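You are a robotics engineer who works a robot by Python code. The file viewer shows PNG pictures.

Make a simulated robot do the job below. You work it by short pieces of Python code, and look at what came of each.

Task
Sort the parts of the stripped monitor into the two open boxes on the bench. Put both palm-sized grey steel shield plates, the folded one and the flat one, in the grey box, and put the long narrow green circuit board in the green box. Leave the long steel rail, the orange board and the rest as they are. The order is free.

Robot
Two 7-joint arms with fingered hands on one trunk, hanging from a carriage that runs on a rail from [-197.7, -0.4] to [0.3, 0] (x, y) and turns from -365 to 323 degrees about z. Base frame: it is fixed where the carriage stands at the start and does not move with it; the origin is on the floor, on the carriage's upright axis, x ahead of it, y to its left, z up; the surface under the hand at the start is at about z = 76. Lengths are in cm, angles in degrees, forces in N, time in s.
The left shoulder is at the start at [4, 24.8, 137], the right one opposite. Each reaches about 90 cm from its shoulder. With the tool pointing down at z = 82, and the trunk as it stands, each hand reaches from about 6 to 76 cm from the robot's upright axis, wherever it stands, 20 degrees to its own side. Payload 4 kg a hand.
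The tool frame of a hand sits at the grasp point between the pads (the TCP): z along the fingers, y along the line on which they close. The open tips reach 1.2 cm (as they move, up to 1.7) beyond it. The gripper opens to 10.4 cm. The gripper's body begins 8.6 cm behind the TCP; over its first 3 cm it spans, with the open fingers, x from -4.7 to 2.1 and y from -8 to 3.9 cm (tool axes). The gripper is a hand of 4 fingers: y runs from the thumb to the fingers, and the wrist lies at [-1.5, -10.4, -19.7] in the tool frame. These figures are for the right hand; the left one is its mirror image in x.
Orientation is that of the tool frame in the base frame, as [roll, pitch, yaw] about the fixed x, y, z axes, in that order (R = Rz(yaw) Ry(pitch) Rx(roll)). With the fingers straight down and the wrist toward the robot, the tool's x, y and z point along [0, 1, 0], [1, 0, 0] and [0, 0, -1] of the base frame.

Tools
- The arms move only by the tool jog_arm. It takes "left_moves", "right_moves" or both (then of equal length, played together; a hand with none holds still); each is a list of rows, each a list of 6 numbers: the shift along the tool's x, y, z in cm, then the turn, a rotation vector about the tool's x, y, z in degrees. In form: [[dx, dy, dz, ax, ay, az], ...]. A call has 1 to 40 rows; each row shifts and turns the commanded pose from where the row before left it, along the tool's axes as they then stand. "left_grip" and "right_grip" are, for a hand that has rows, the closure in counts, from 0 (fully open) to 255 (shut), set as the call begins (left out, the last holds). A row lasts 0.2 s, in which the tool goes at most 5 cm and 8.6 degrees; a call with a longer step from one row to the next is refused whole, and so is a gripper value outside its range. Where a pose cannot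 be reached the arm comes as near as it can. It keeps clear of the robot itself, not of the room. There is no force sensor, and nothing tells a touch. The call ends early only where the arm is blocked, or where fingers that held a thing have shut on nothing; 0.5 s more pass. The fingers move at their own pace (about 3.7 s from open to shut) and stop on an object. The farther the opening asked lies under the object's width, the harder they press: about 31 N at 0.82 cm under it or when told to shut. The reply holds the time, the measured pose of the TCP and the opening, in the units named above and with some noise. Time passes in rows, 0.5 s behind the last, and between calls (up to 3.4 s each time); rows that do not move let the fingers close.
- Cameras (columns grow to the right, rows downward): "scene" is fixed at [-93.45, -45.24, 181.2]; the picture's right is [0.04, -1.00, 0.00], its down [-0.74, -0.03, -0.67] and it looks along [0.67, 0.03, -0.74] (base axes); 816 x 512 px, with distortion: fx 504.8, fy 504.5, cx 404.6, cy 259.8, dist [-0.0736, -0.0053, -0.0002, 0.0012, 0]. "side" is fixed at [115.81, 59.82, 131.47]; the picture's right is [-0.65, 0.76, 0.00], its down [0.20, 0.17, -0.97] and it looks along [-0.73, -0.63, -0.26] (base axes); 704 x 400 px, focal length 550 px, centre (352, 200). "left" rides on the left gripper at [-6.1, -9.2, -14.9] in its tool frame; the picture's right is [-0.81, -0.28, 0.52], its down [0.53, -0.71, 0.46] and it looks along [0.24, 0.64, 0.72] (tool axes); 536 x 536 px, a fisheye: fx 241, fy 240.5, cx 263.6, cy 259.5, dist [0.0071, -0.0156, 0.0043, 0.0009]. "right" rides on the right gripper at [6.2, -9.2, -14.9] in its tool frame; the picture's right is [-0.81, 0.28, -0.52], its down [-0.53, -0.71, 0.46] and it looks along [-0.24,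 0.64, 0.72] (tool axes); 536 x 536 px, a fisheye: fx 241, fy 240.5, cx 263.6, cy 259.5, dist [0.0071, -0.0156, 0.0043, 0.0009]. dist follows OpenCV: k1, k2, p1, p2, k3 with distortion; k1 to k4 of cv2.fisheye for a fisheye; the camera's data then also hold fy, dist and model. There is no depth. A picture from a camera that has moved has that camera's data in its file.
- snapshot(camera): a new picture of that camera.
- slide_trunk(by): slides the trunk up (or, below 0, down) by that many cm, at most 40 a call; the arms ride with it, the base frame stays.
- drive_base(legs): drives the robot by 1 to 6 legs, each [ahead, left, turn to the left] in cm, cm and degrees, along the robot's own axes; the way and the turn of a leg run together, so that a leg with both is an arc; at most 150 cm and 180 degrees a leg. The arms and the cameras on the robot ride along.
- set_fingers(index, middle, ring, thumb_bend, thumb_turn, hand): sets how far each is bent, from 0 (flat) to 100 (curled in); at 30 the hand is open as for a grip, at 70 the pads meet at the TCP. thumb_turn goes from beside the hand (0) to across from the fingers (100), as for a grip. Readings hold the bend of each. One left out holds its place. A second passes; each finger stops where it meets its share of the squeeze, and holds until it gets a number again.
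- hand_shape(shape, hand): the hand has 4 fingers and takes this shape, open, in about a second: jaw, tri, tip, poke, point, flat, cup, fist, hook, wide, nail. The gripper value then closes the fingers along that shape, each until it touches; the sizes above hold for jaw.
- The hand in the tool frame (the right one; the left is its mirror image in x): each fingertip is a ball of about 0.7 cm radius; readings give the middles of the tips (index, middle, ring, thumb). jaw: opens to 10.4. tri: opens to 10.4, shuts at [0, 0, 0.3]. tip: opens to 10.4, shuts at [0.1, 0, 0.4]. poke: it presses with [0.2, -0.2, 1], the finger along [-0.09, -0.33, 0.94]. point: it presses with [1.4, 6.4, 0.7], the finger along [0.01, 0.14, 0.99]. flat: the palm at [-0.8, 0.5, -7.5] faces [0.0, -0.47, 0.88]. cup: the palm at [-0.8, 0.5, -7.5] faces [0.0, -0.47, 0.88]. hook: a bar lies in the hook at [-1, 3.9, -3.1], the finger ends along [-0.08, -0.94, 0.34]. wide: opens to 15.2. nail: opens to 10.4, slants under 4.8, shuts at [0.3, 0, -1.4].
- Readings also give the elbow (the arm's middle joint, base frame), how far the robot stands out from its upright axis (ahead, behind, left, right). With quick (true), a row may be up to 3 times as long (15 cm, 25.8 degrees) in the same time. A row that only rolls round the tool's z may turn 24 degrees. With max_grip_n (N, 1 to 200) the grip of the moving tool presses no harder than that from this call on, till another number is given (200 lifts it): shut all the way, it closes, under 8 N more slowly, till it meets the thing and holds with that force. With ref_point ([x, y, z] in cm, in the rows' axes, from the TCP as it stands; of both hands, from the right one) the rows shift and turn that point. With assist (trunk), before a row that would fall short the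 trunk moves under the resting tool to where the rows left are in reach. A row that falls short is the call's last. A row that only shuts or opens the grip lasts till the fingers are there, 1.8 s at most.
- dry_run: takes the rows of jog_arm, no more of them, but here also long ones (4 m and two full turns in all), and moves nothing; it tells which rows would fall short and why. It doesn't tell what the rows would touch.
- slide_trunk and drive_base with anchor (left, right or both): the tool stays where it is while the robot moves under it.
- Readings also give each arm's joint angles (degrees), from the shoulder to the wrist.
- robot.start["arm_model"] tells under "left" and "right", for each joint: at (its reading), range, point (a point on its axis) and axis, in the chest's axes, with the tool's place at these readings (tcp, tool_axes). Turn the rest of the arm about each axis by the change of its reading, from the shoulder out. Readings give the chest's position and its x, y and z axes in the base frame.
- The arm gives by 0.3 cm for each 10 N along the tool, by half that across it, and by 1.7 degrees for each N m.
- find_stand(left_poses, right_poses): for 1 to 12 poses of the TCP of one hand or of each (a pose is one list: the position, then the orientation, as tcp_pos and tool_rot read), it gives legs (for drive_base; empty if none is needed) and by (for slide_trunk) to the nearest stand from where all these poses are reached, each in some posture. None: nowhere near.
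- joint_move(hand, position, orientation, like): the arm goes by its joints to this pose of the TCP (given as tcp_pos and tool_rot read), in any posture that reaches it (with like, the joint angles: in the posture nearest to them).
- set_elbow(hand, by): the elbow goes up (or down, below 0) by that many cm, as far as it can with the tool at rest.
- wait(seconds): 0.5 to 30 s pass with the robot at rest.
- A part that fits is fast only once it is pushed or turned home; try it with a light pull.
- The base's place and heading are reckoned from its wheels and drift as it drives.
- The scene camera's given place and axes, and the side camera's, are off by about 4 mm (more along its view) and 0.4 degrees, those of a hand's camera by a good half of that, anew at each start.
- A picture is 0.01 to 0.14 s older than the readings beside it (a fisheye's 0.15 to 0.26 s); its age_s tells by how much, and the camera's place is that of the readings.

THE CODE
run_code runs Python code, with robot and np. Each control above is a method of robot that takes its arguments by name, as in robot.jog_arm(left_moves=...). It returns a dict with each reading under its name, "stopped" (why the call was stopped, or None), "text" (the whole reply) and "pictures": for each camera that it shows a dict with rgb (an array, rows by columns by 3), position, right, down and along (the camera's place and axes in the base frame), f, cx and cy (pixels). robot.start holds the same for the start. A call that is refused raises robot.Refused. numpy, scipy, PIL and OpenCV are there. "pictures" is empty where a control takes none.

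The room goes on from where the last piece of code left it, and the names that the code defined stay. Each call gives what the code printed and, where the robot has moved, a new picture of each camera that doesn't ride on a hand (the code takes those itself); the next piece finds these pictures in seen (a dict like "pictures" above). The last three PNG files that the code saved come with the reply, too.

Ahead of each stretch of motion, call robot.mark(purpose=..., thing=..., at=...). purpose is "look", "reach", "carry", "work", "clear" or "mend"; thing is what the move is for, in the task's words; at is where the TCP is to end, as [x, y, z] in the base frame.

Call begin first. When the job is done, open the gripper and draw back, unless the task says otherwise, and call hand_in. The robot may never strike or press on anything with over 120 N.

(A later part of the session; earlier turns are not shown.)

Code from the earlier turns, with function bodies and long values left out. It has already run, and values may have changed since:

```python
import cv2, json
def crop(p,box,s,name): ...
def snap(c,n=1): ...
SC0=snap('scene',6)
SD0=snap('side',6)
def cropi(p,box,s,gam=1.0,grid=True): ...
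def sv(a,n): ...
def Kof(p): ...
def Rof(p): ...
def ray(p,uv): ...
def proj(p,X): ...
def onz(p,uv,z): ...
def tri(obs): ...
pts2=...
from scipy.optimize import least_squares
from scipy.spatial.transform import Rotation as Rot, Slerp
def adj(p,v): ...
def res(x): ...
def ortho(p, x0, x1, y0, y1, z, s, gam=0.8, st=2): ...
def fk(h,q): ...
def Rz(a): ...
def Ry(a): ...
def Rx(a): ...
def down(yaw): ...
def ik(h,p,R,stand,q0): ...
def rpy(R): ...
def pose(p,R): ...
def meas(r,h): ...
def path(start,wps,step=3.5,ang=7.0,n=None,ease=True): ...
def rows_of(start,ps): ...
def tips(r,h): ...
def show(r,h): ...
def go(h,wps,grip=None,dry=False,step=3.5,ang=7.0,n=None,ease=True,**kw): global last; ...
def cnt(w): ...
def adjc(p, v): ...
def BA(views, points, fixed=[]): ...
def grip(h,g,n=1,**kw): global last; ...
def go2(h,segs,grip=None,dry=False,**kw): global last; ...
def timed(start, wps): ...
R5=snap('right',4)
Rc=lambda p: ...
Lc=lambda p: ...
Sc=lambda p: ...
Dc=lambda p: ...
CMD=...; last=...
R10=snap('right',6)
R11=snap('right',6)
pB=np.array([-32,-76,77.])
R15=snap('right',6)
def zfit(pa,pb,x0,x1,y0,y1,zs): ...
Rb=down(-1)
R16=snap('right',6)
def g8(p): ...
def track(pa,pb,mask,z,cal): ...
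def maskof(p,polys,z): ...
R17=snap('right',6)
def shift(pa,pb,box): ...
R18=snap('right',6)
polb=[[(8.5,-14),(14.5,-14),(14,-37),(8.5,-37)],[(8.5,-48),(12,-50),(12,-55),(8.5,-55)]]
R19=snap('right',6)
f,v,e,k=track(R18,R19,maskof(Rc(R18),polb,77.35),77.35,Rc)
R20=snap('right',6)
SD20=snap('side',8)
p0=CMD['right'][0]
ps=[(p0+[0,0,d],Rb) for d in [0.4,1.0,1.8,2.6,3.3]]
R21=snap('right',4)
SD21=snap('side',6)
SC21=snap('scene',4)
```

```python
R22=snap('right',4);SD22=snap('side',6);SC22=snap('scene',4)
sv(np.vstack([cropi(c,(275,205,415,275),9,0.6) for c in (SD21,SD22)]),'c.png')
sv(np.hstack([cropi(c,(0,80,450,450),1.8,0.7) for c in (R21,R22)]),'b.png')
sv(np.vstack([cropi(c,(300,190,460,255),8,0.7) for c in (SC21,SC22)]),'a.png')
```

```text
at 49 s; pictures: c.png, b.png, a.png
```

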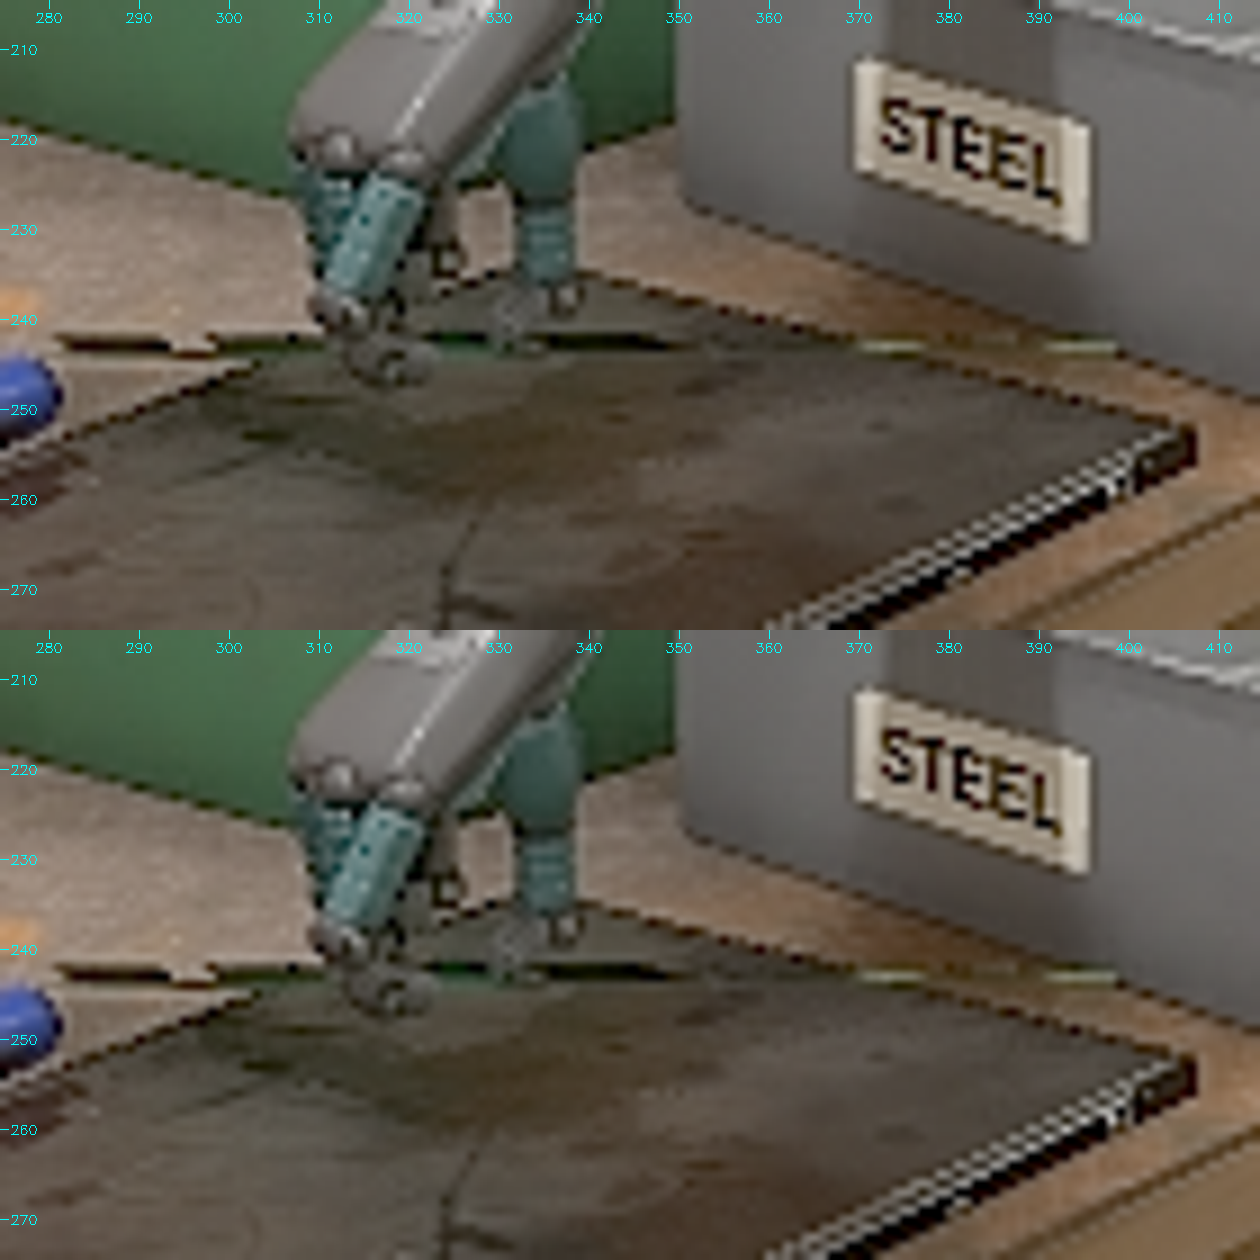

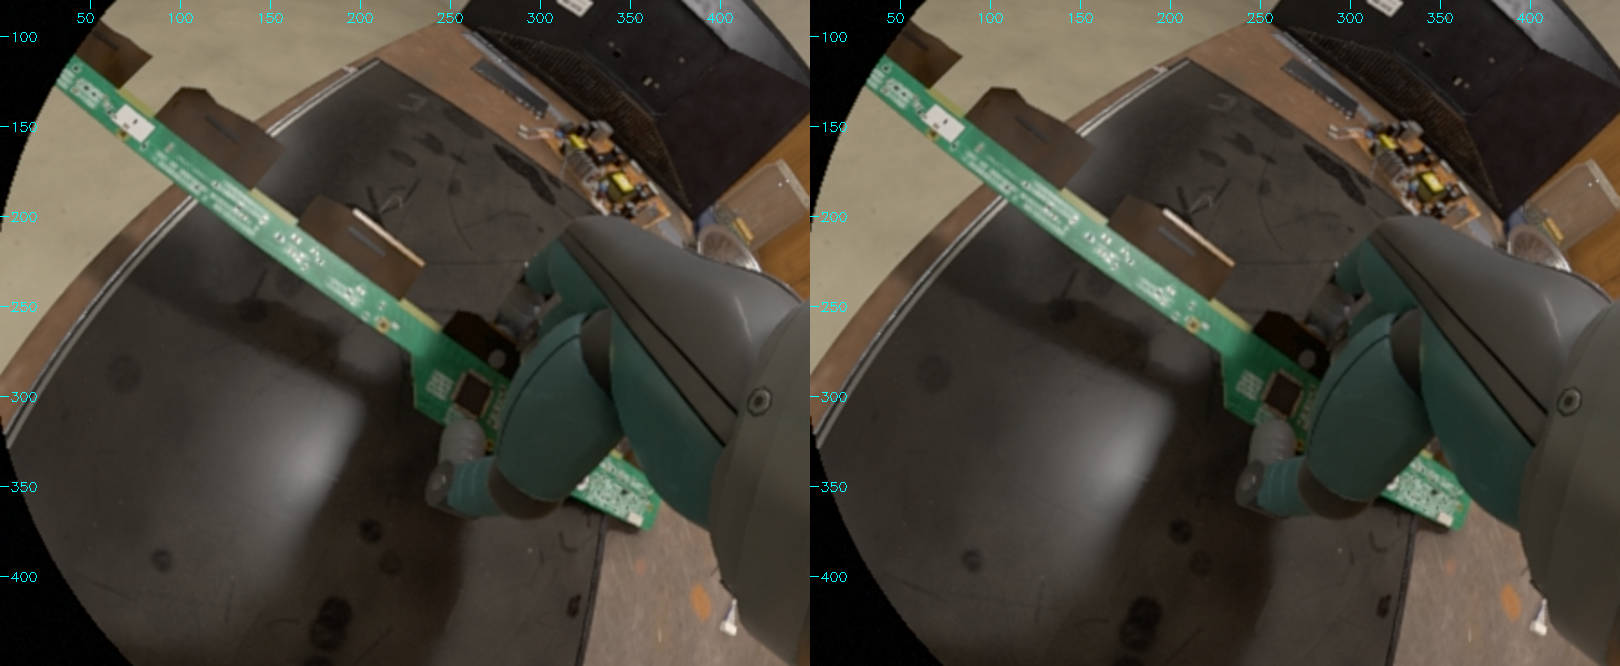

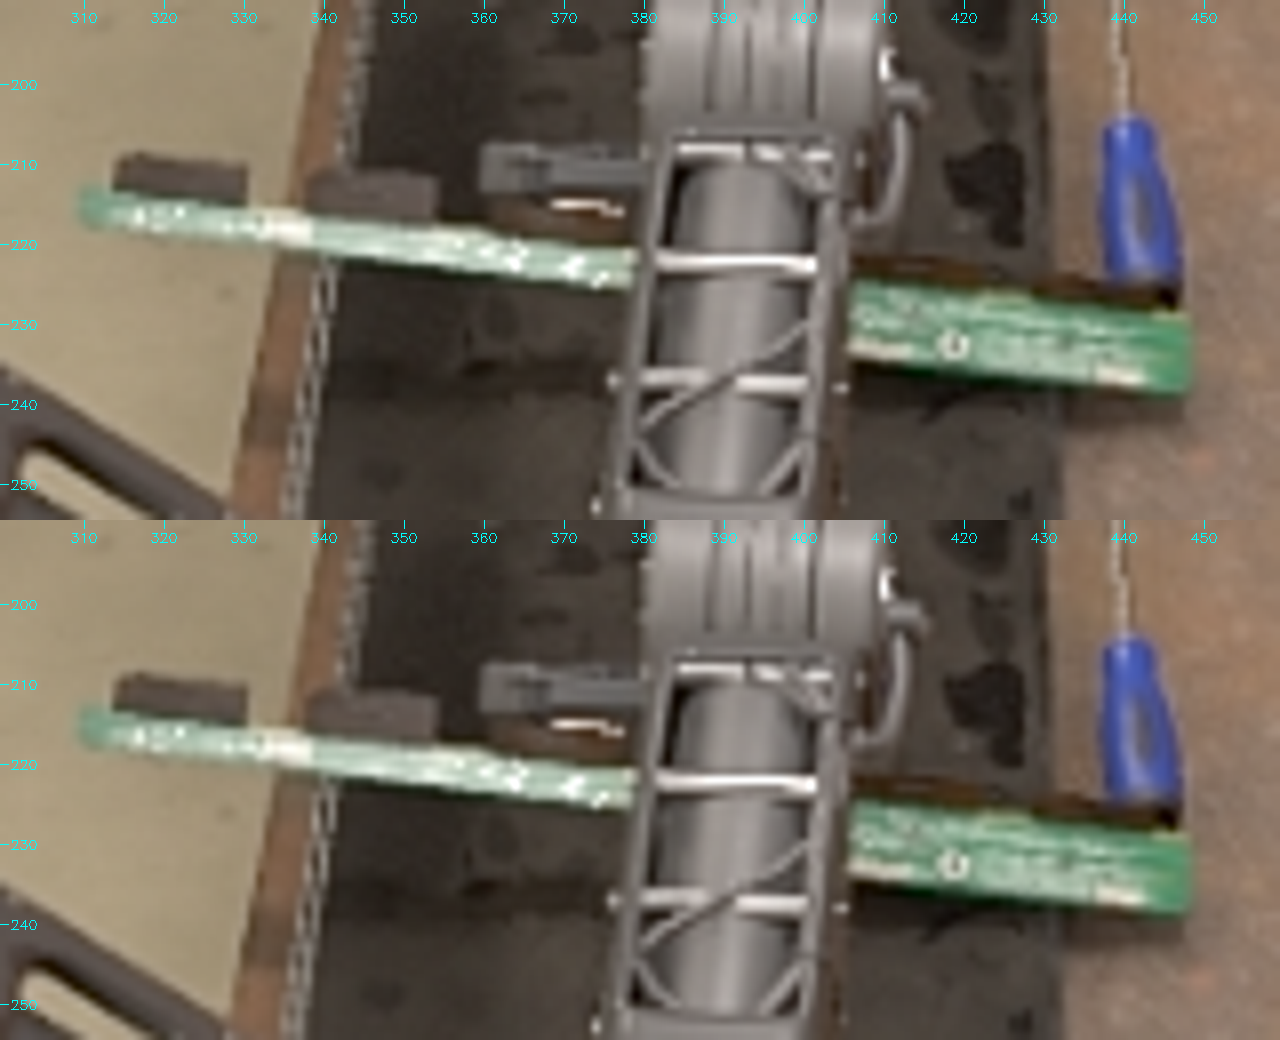

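```python
np.set_printoptions(precision=2,suppress=True)
O=np.array([11.3,-38.4,0])
feat=np.array([(11.65,-33.65,0),(9.7,-36.3,0),(11.35,-35.15,0),(11.35,-38.25,.15),(11.5,-22.1,0),(9.7,-55.1,0),(9.95,-40.0,0)])-O
px=np.array([(212.3,260.6),(230,306),(228,275),(261.5,298.5),(67.8,154),(361.7,374.5),(271.5,326.5)])
outl=np.array([(12.9,-14.7,0),(11.4,-14.7,0),(11.35,-35.15,0),(9.7,-36.3,0),(9.7,-55.2,0),(12.9,-55.2,0)])-O
def pnp(cam,feat,px,x0):
    s=least_squares(lambda v:(proj(cam,Rot.from_rotvec(v[3:]).apply(feat)+v[:3])-px).ravel(),x0);print('res',s.fun.round(1))
    return s.x[:3],Rot.from_rotvec(s.x[3:]).as_matrix()
bp,bR=pnp(Rc(R22),feat,px,[11,-38.4,81,0.2,-.2,0])
print(bp,rpy(bR));print(outl@bR.T+bp)
print(tri([(Sc(SC22),(309.5,212.5)),(Dc(SD22),(398,243))]),tri([(Sc(SC22),(448.5,229)),(Dc(SD22),(280,242.5))]))
tp,tR=meas(last,'right');Bp=tR.T@(bp-tp);BR=tR.T@bR
# green box inner corners from the hand camera, in present coordinates
for n,uv,z in [('floor far-wall +x',(134.5,121.5),76.4),('floor far-wall -x',(286,163),76.4),('rim +x wall',(140,81.5),88),('rim -x wall',(307,130),88),('rim +x near',(66,151),88)]: print(n,onz(Rc(R5),uv,z))
for n in ['green far-left','green far-right','green near-left','green near-right','grey far-left','grey far-right']:
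    o=pts2[n];print(n,tri([(Sc(SC0),o[0][1]),(Dc(SD0),o[1][1])]))
def tool_for(bpos,yaw,tilt=0,roll=None):
    e=Rot.from_matrix(bR).as_euler('yxz',degrees=True)
    Rw=Rot.from_euler('yxz',[e[0] if roll is None else roll,tilt,yaw],degrees=True).as_matrix()
    Rt=Rw@BR.T;return np.array(bpos)-Rt@Bp,Rt,Rw
a=ortho(Sc(SC22),-54,-2,-95,-55,76.5,18,st=5)
for yaw,c,col in [(-56,(-32,-76.3),(255,255,0)),(-110,(-30.5,-70),(255,0,255))]:
    p,Rt,Rw=tool_for([*c,77.2],yaw,2);W=outl@Rw.T+[*c,77.2];print(yaw,p,rpy(Rt),'\n',W)
    cv2.polylines(a,[np.c_[(-55-W[:,1])*18,(-2-W[:,0])*18].astype(np.int32)],True,col,1)
    print(ik('right',p,Rt,(-9.85,-69.8,124),[31,57,-44,62,60,-35,0]))
sv(a,'a.png')
```

```text
res [-0.5 -1.1  0.7  0.2 -0.2  0.7  1.2 -0.4 -0.3  0.6 -0.7  1.  -0.3 -0.7]
[ 10.81 -38.14  81.1 ] [12.13, -15.68, 1.03]
[[ 10.58 -14.97  86.33]
 [  9.14 -14.99  85.92]
 [ 10.61 -34.96  81.77]
 [  9.11 -36.12  81.09]
 [ 10.52 -54.57  77.27]
 [ 13.6  -54.52  78.13]]
(array([ 10.6 , -14.75,  86.5 ]), [[-0.7, 0.4], [-0.9, -0.3]]) (array([ 13.83, -54.27,  78.48]), [[-0.0, 0.0], [-0.0, -0.0]])
floor far-wall +x [ -6.85 -91.61  76.4 ]
floor far-wall -x [-50.77 -91.53  76.4 ]
rim +x wall [ -6.55 -91.61  88.  ]
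rim -x wall [-51.33 -92.97  88.  ]
rim +x near [ -6.4  -59.73  88.  ]
green far-left (array([ -6.21, -58.38,  88.16]), [[0.0, -0.0], [0.0, 0.0]])
green far-right (array([ -6.22, -91.  ,  87.93]), [[-0.0, 0.0], [-0.0, -0.0]])
green near-left (array([-50.08, -58.79,  87.92]), [[1.7, -1.2], [1.0, 0.4]])
green near-right (array([-50.18, -91.26,  87.65]), [[1.1, -1.0], [0.6, 0.4]])
grey far-left (array([-10.74, -21.03,  88.23]), [[-0.4, 0.2], [-0.3, -0.1]])
grey far-right (array([-15.14, -52.94,  88.12]), [[-0.9, 0.8], [-0.8, -0.4]])
-56 [-32.4  -77.    76.05] [179.22, 9.84, 28.76] 
 [[-11.52 -64.34  78.47]
 [-12.31 -63.14  78.05]
 [-29.28 -74.52  77.33]
 [-31.11 -73.84  76.83]
 [-46.77 -84.41  76.17]
 [-45.07 -86.97  77.05]]
(array([ 38.,  48., -47.,  61.,  53., -36.,  -3.]), np.float64(0.0), array([-47., -35., 107.]), np.float64(61.5))
-110 [-31.3  -70.08  76.05] [179.22, 9.84, -25.24] 
 [[ -8.78 -79.54  78.47]
 [ -8.28 -78.19  78.05]
 [-27.46 -71.16  77.33]
 [-27.99 -69.28  76.83]
 [-45.74 -62.82  76.17]
 [-46.82 -65.7   77.05]]
(array([ 31.,  42., -44.,  76.,  12., -75.,  71.]), np.float64(0.0), array([-46., -34., 103.]), np.float64(56.9))
at 49 s; pictures: a.png
```

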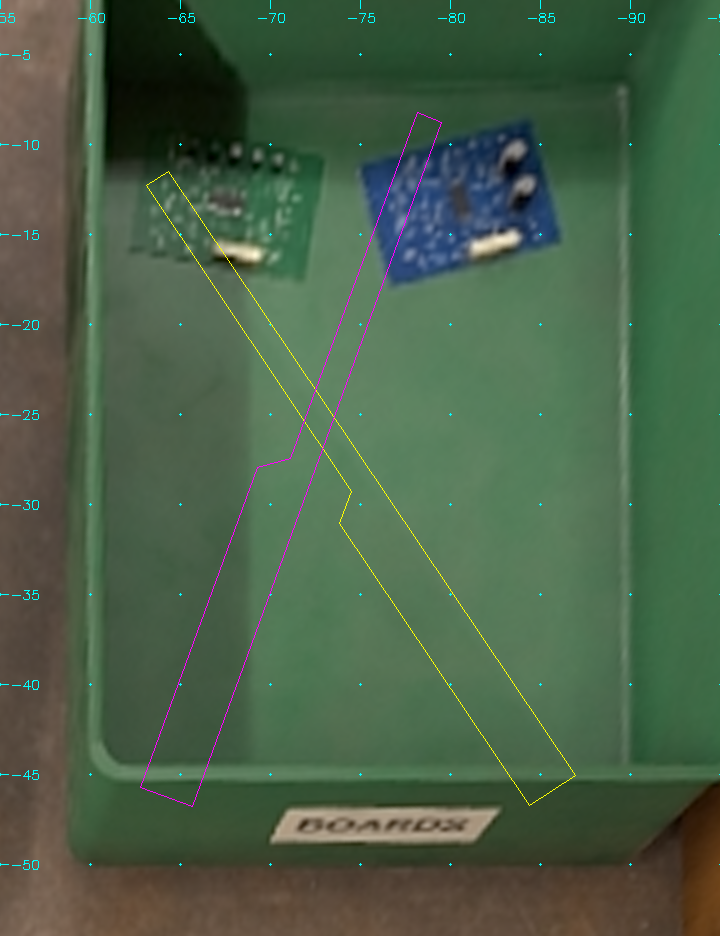

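```python
def wp(bpos,yaw,tilt,n,roll=None):
    p,Rt,_=tool_for(bpos,yaw,tilt,roll);return (p,Rt,n)
ps=timed(CMD['right'],[wp([8.5,-43,92.5],-4,4,8),wp([-12,-63,94.5],-31,2,11),wp([-32.6,-77,91.5],-56,2,11)])
go2('right',ps,dry=True)
r=go2('right',ps)
R23=snap('right',4);SC23=snap('scene',4);SD23=snap('side',4)
sv(cropi(R23,(0,0,536,536),2.4,0.7),'a.png')
sv(np.hstack([ortho(Rc(R23),-54,-2,-96,-55,76.5,18,st=5),ortho(Rc(R23),-54,-2,-96,-55,88,18,st=5)]),'b.png')
sv(np.hstack([cropi(c,(220,235,320,370),7,0.55) for c in (R22,R23)]),'c.png')
```

```text
rows 30 max 3.19 3.03
every row is in reach
right fingertips at the last pose, as now bent (base frame): [[-31.6, -78.9, 91.8], [-32.9, -77.3, 96.3], [-34.3, -77.8, 97.3], [-33.6, -75.4, 91.7]]
rows 30 max 3.19 3.03
stopped None t 54.8 | tcp [-32.95, -77.59, 90.43] [179.5, 10.0, 28.8] cmd [-33.   -77.7   90.35] [179.22, 9.84, 28.76] w 1.29
  q [49.2, 60.0, -52.8, 76.4, 59.1, -48.8, 3.6] elbow [-51.92, -36.04, 113.36] chest [-9.85, 0.02, 124.09] [-9.83, 0.16, -70.0] bend [73.0, 100.0, 100.0, 50.0, 100.0]
  tips tool [[0.24, 1.35, -1.33], [-0.92, -0.28, -5.98], [-2.5, -0.34, -6.54], [0.18, -1.48, -1.66]] 
  tips base [[-31.89, -78.54, 91.71], [-32.99, -77.24, 96.48], [-34.3, -77.88, 97.3], [-33.26, -76.06, 92.02]]
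at 55 s; pictures: scene, side, a.png, b.png, c.png
```

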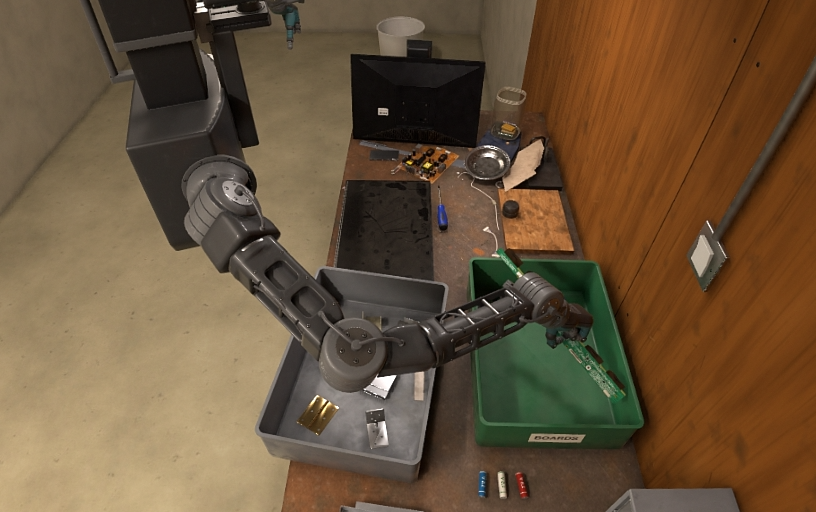

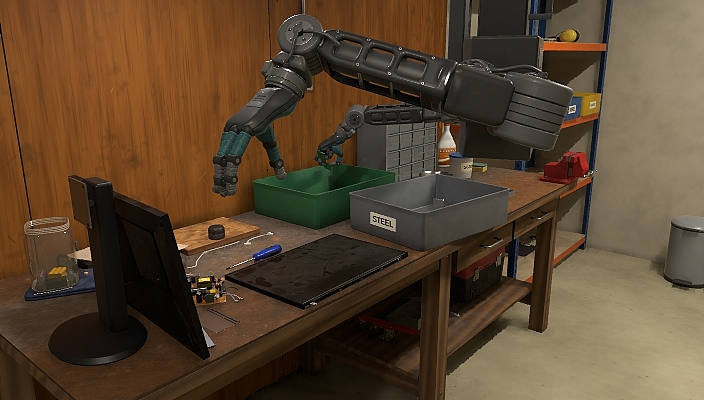

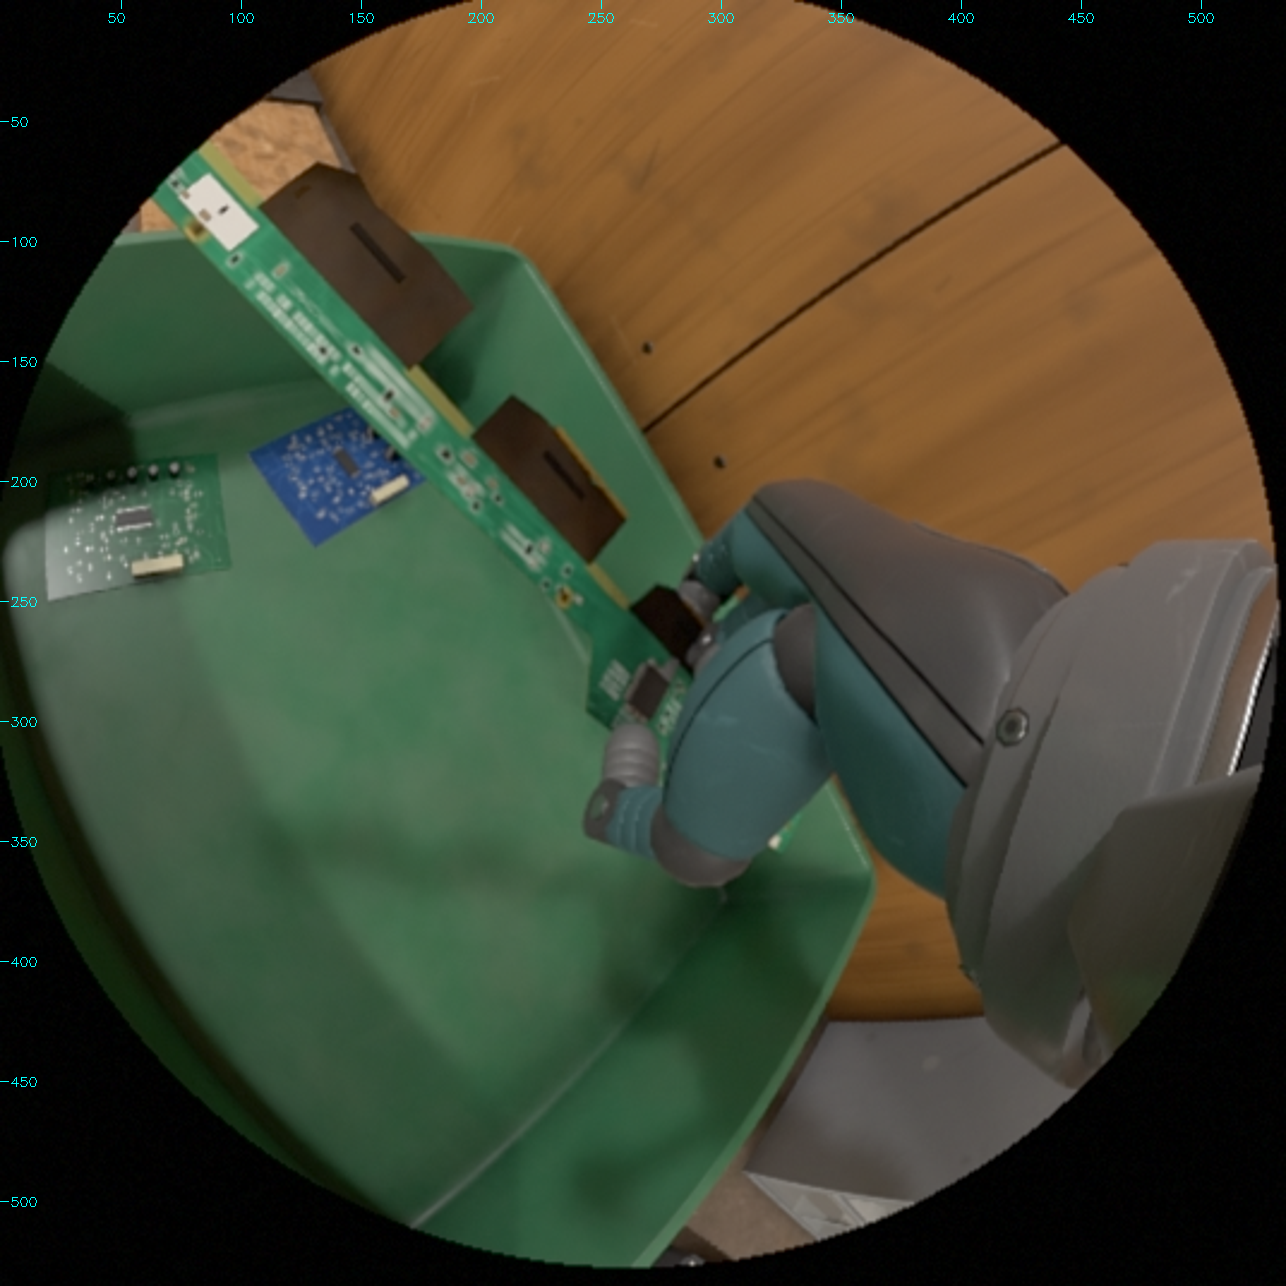

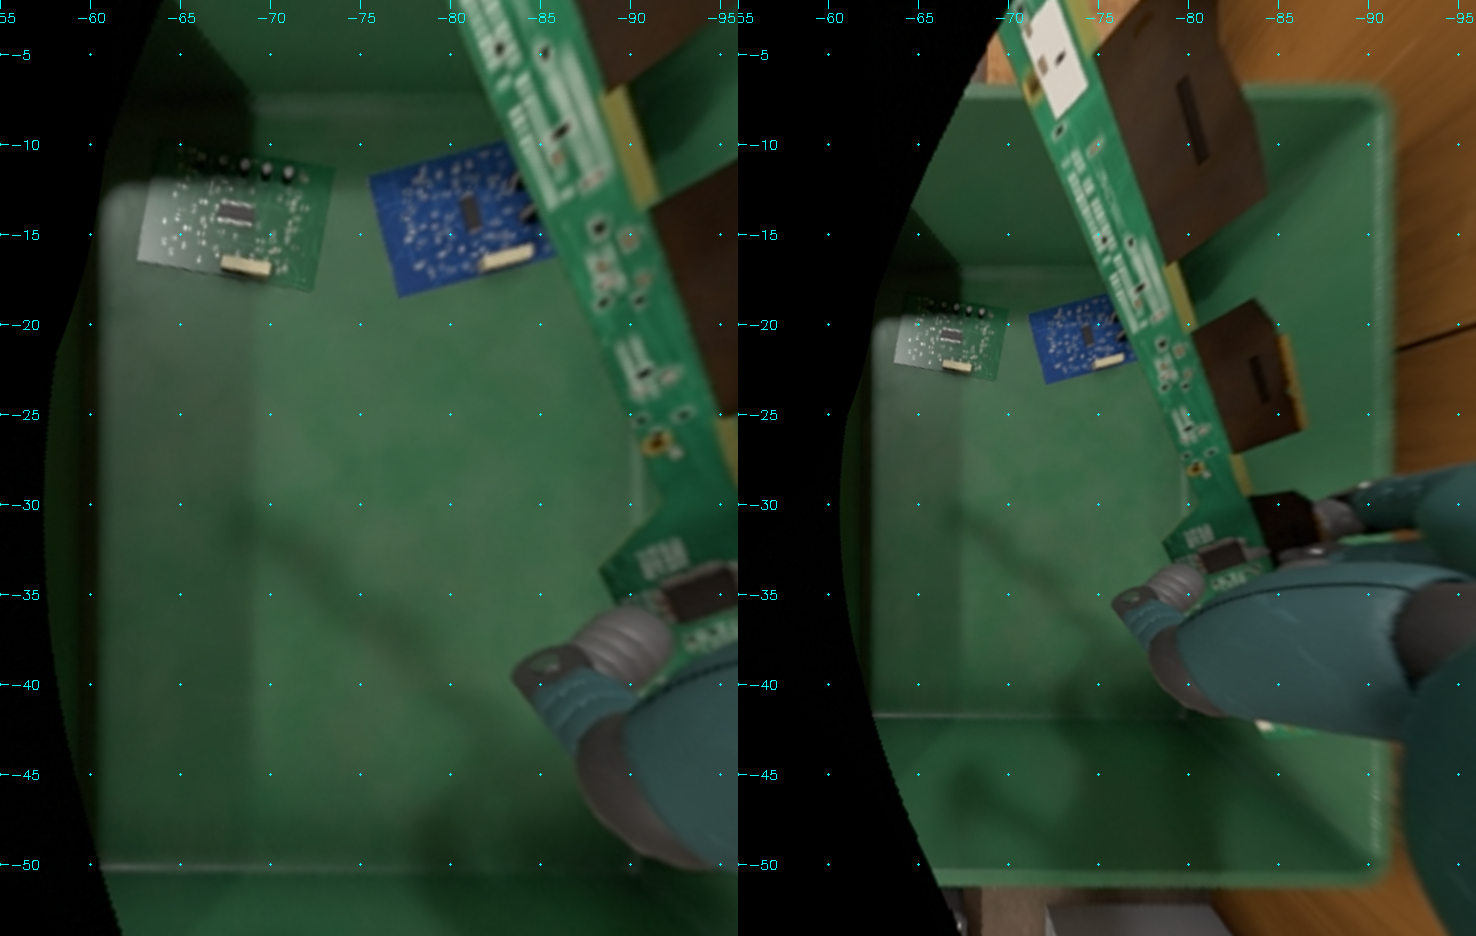

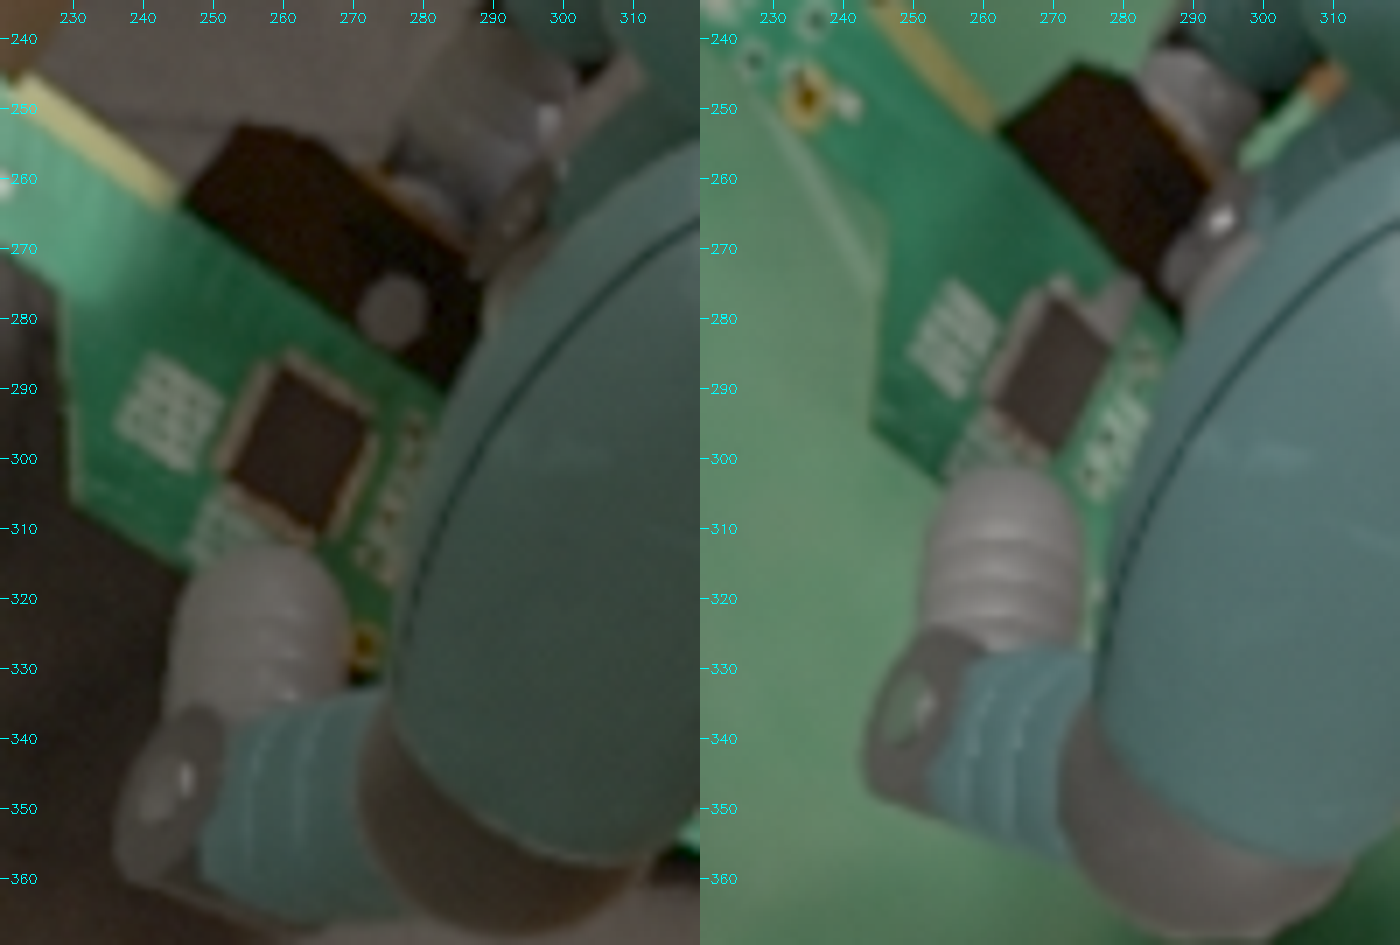

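```python
feat2=np.array([(11.65,-33.65,0),(9.7,-36.3,0),(11.35,-35.15,0),(11.35,-38.25,.15),(11.5,-22.1,0),(9.7,-55.1,0),(12.85,-35.8,0),(12.85,-27.15,0)])-O
px2=np.array([(234.7,248.3),(243.5,296),(245.5,267.5),(269.5,288),(81.3,95.3),(325,355),(262.3,253),(171,152.5)])
bp,bR=pnp(Rc(R23),feat2,px2,np.r_[-32.6,-77,92,Rot.from_euler('yxz',[-30,15,-56],degrees=True).as_rotvec()])
print(bp,Rot.from_matrix(bR).as_euler('yxz',degrees=True));W=outl@bR.T+bp;print(W)
tp,tR=meas(last,'right');Bp=tR.T@(bp-tp);BR=tR.T@bR
a=cropi(SC23,(460,230,660,450),5,0.7)
cv2.polylines(a,[((proj(Sc(SC23),W+[.5,.4,0])+.5-[460,230])*5).astype(np.int32)],True,(255,0,255),1);sv(a,'a.png')
for tilt in (12,8,4):
    p,Rt,Rw=tool_for([-32.9,-76.6,78.2],-56,tilt);print(tilt,p,rpy(Rt),ik('right',p,Rt,(-9.85,-69.8,124),last['right_joint angles']));print(outl@Rw.T+[-32.9,-76.6,78.2]);print('cam',p+Rt@[6.2,-9.2,-14.9],'tips',p+np.array(last['right_fingertips'])[[0,3]]@Rt.T)
```

```text
res [-0.1  0.6 -0.1  0.6  0.2 -1.4  0.9  0.4 -0.5  0.6 -0.6  0.6 -0.8 -0.9
  0.8 -0.5]
[-32.28 -77.62  91.93] [-24.1   19.74 -48.34]
[[-14.8  -64.03 100.55]
 [-15.56 -62.87  99.97]
 [-29.96 -75.62  93.05]
 [-31.6  -75.06  92.03]
 [-44.9  -86.89  85.64]
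 [-43.28 -89.36  86.87]]
12 [-33.73 -76.6   76.78] [177.7, 17.54, 20.71] (array([ 38.,  51., -54.,  68.,  31., -39.,  24.]), np.float64(0.0), array([-49., -35., 107.]), np.float64(59.5))
[[-12.98 -64.92  83.77]
 [-13.64 -63.72  83.17]
 [-30.24 -74.86  78.9 ]
 [-31.9  -74.16  78.  ]
 [-47.23 -84.5   74.07]
 [-45.82 -87.08  75.35]]
cam [-27.57 -63.8   88.75] tips [[-32.67 -77.58  78.02]
 [-33.66 -74.92  78.25]]
8 [-33.81 -76.65  76.83] [176.71, 21.43, 20.38] (array([ 37.,  50., -54.,  69.,  24., -41.,  28.]), np.float64(0.0), array([-48., -35., 107.]), np.float64(59.1))
[[-12.7  -64.74  82.15]
 [-13.4  -63.55  81.54]
 [-30.21 -74.84  78.67]
 [-31.92 -74.18  77.85]
 [-47.43 -84.64  75.21]
 [-45.95 -87.16  76.51]]
cam [-26.98 -63.4   87.92] tips [[-32.68 -77.59  78.05]
 [-33.66 -74.92  78.23]]
4 [-33.89 -76.7   76.89] [175.67, 25.31, 19.97] (array([ 37.,  50., -54.,  70.,  17., -42.,  31.]), np.float64(0.0), array([-48., -34., 107.]), np.float64(58.8))
[[-12.52 -64.62  80.51]
 [-13.25 -63.46  79.89]
 [-30.19 -74.83  78.45]
 [-31.94 -74.19  77.69]
 [-47.57 -84.74  76.38]
 [-46.02 -87.21  77.68]]
cam [-26.45 -63.04  87.04] tips [[-32.68 -77.59  78.07]
 [-33.66 -74.92  78.2 ]]
at 55 s; pictures: a.png
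```

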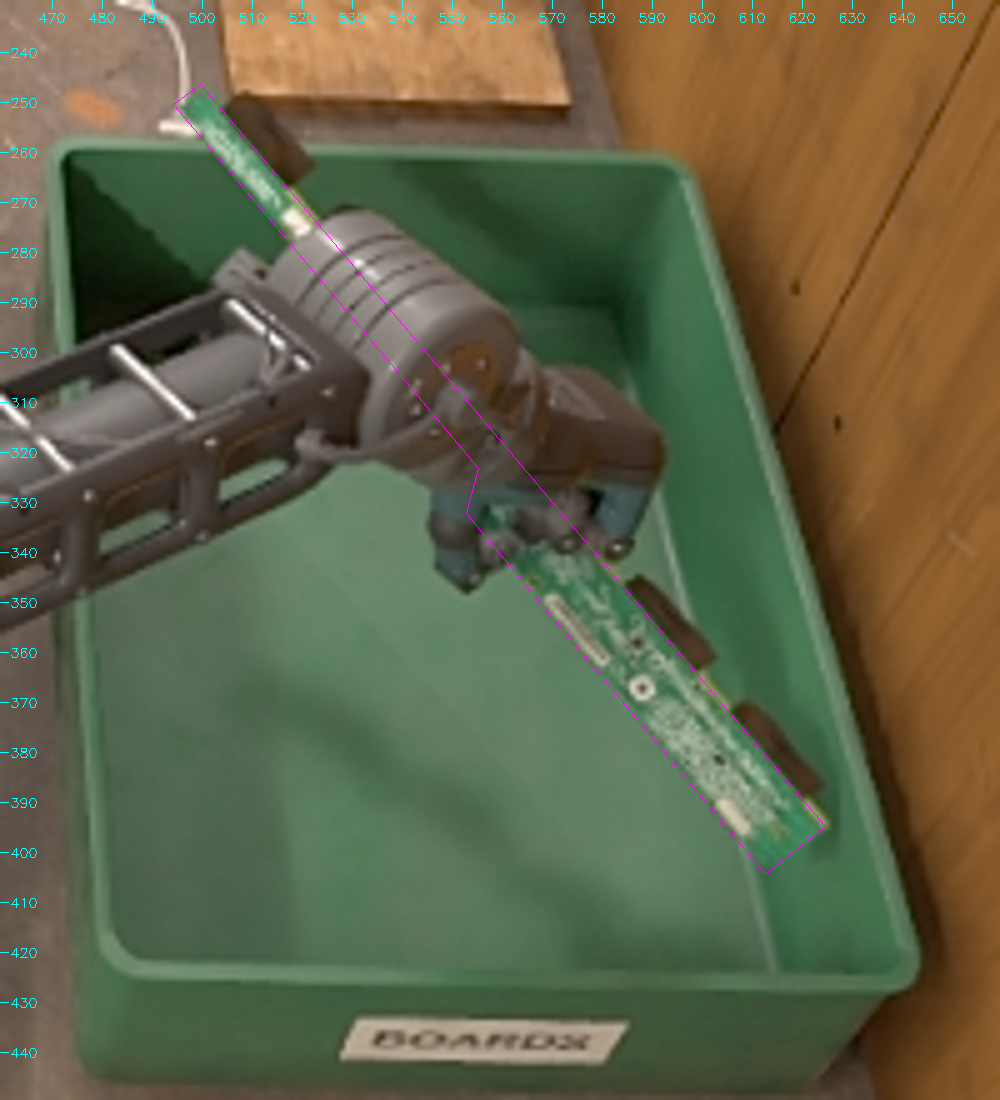

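```python
w1=wp([-32.7,-76.9,83],-56,14,7);w2=wp([-32.8,-76.9,77.8],-56,13,7)
robot.mark(purpose='carry',thing='long narrow green circuit board',at=w2[0].tolist())
r=go2('right',timed(CMD['right'],[w1,w2]))
R24=snap('right',4);SC24=snap('scene',4)
sv(cropi(R24,(0,0,536,536),2.2,0.7),'a.png')
sv(cropi(SC24,(460,230,660,450),5,0.7),'b.png')
```

```text
rows 14 max 1.69 1.99
stopped None t 58.0 | tcp [-33.56, -76.75, 76.36] [178.0, 17.0, 20.7] cmd [-33.61 -76.88  76.37] [177.94, 16.56, 20.78] w 1.12
  q [40.6, 50.7, -57.7, 66.7, 32.7, -38.0, 25.4] elbow [-48.58, -35.34, 108.06] chest [-10.03, 0.15, 124.08] [-9.83, 0.16, -70.0] bend [73.0, 100.0, 100.0, 50.0, 100.0]
  tips tool [[0.28, 1.29, -1.35], [-0.92, -0.28, -5.98], [-2.5, -0.34, -6.54], [0.13, -1.19, -1.75]] 
  tips base [[-32.49, -77.67, 77.61], [-32.92, -75.99, 82.33], [-34.21, -76.39, 83.33], [-33.42, -75.36, 77.95]]
at 58 s; pictures: scene, side, a.png, b.png
```

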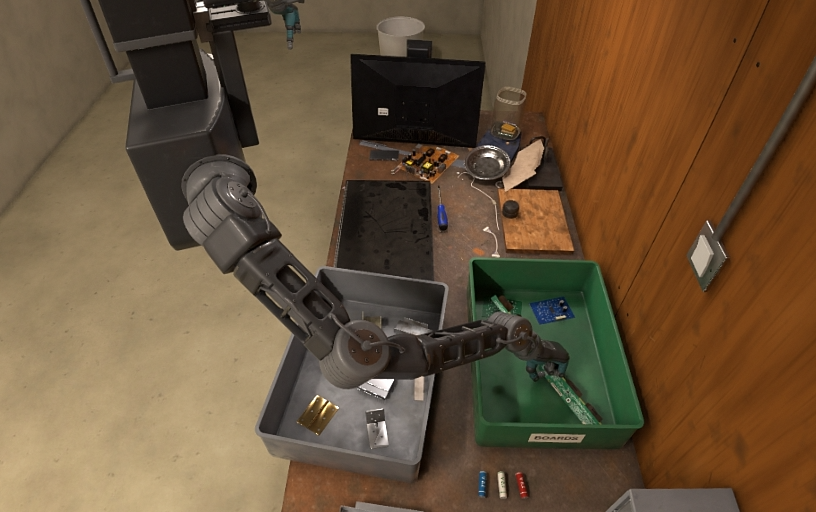

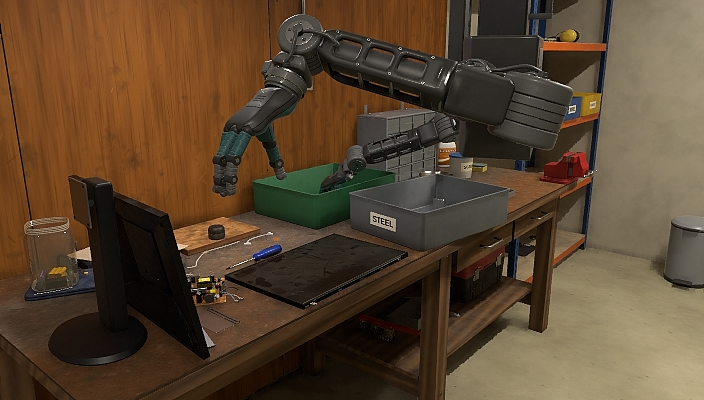

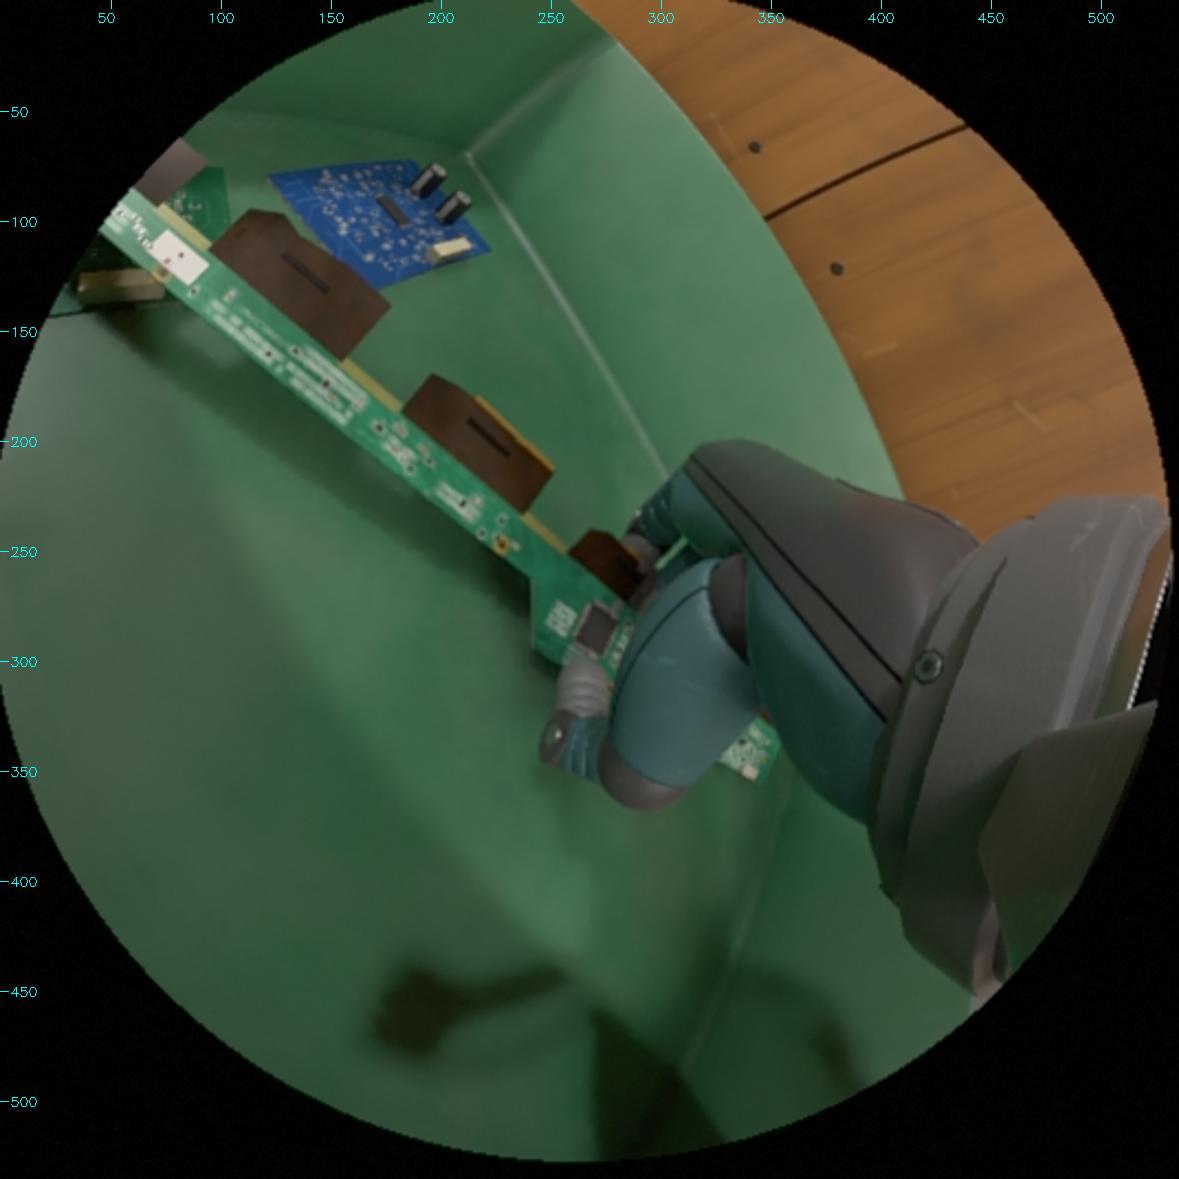

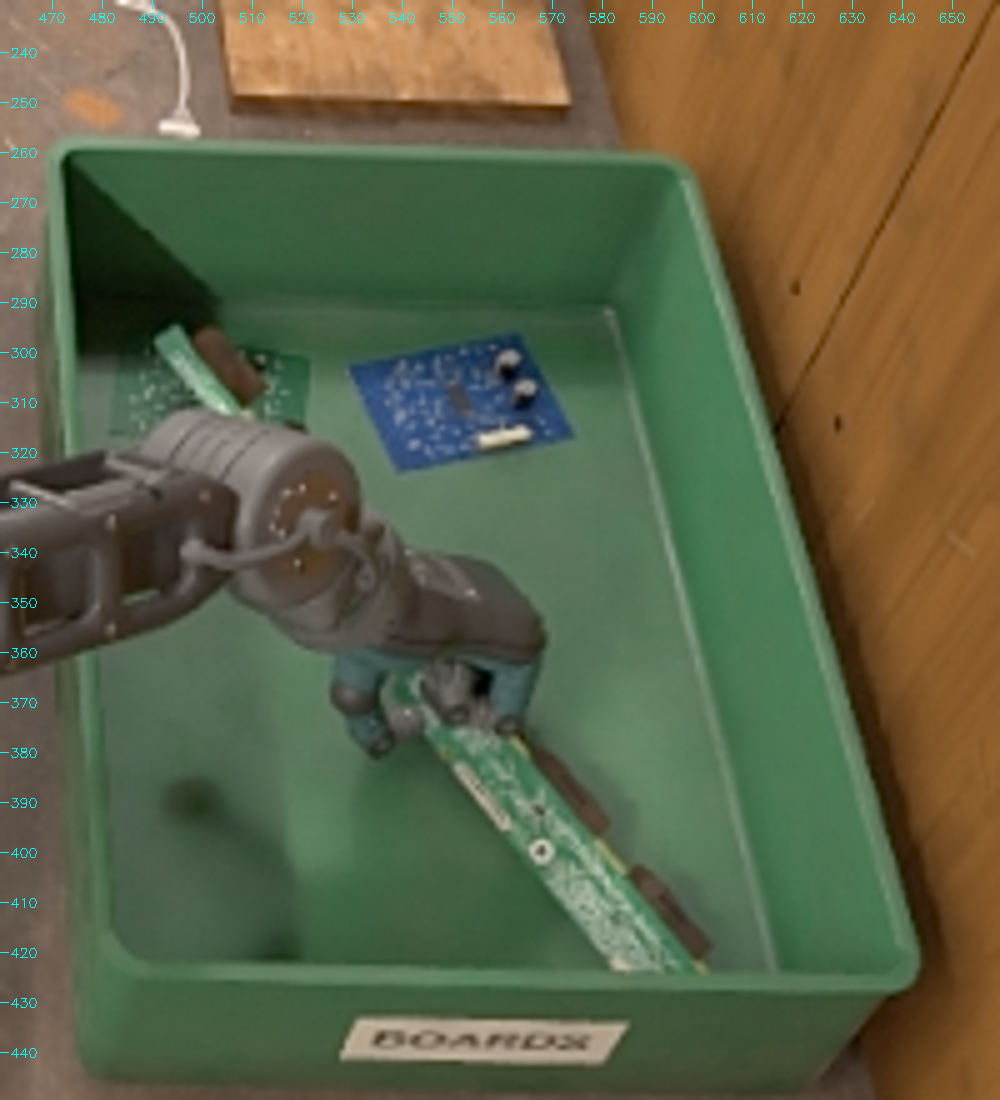

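```python
robot.mark(purpose='clear',thing='long narrow green circuit board',at=[-44,-66,101])
r=grip('right',cnt(5.0))
R25=snap('right',4);SC25=snap('scene',4)
sv(cropi(R25,(0,50,420,420),2.8,0.7),'a.png')
sv(cropi(SC25,(460,230,660,450),5,0.7),'b.png')
print(tri([(Sc(SC0),(628,489)),(Rc(R5),(418,139))]),tri([(Sc(SC0),(733,490)),(Rc(R5),(391.5,110))]))
```

```text
stopped None t 59.4 | tcp [-33.54, -76.76, 76.38] [178.0, 16.9, 20.7] cmd [-33.61 -76.88  76.37] [177.94, 16.56, 20.78] w 5.02
  q [40.6, 50.7, -57.7, 66.7, 32.8, -38.0, 25.3] elbow [-48.41, -35.39, 108.14] chest [-10.03, 0.15, 124.08] [-9.83, 0.16, -70.0] bend [58.0, 93.0, 95.0, 38.0, 100.0]
  tips tool [[0.05, 3.2, -1.17], [-0.85, -0.37, -4.78], [-2.53, -0.72, -5.63], [0.0, -3.38, -1.32]] 
  tips base [[-32.03, -79.56, 77.59], [-33.19, -76.06, 81.19], [-34.61, -76.18, 82.48], [-34.42, -73.43, 77.53]]
(array([-68.22, -77.15, 105.65]), [[-0.1, 0.2], [-0.0, -0.1]]) (array([-68.64, -92.87, 106.18]), [[-0.1, 0.1], [-0.0, -0.1]])
at 59 s; pictures: scene, side, a.png, b.png
```

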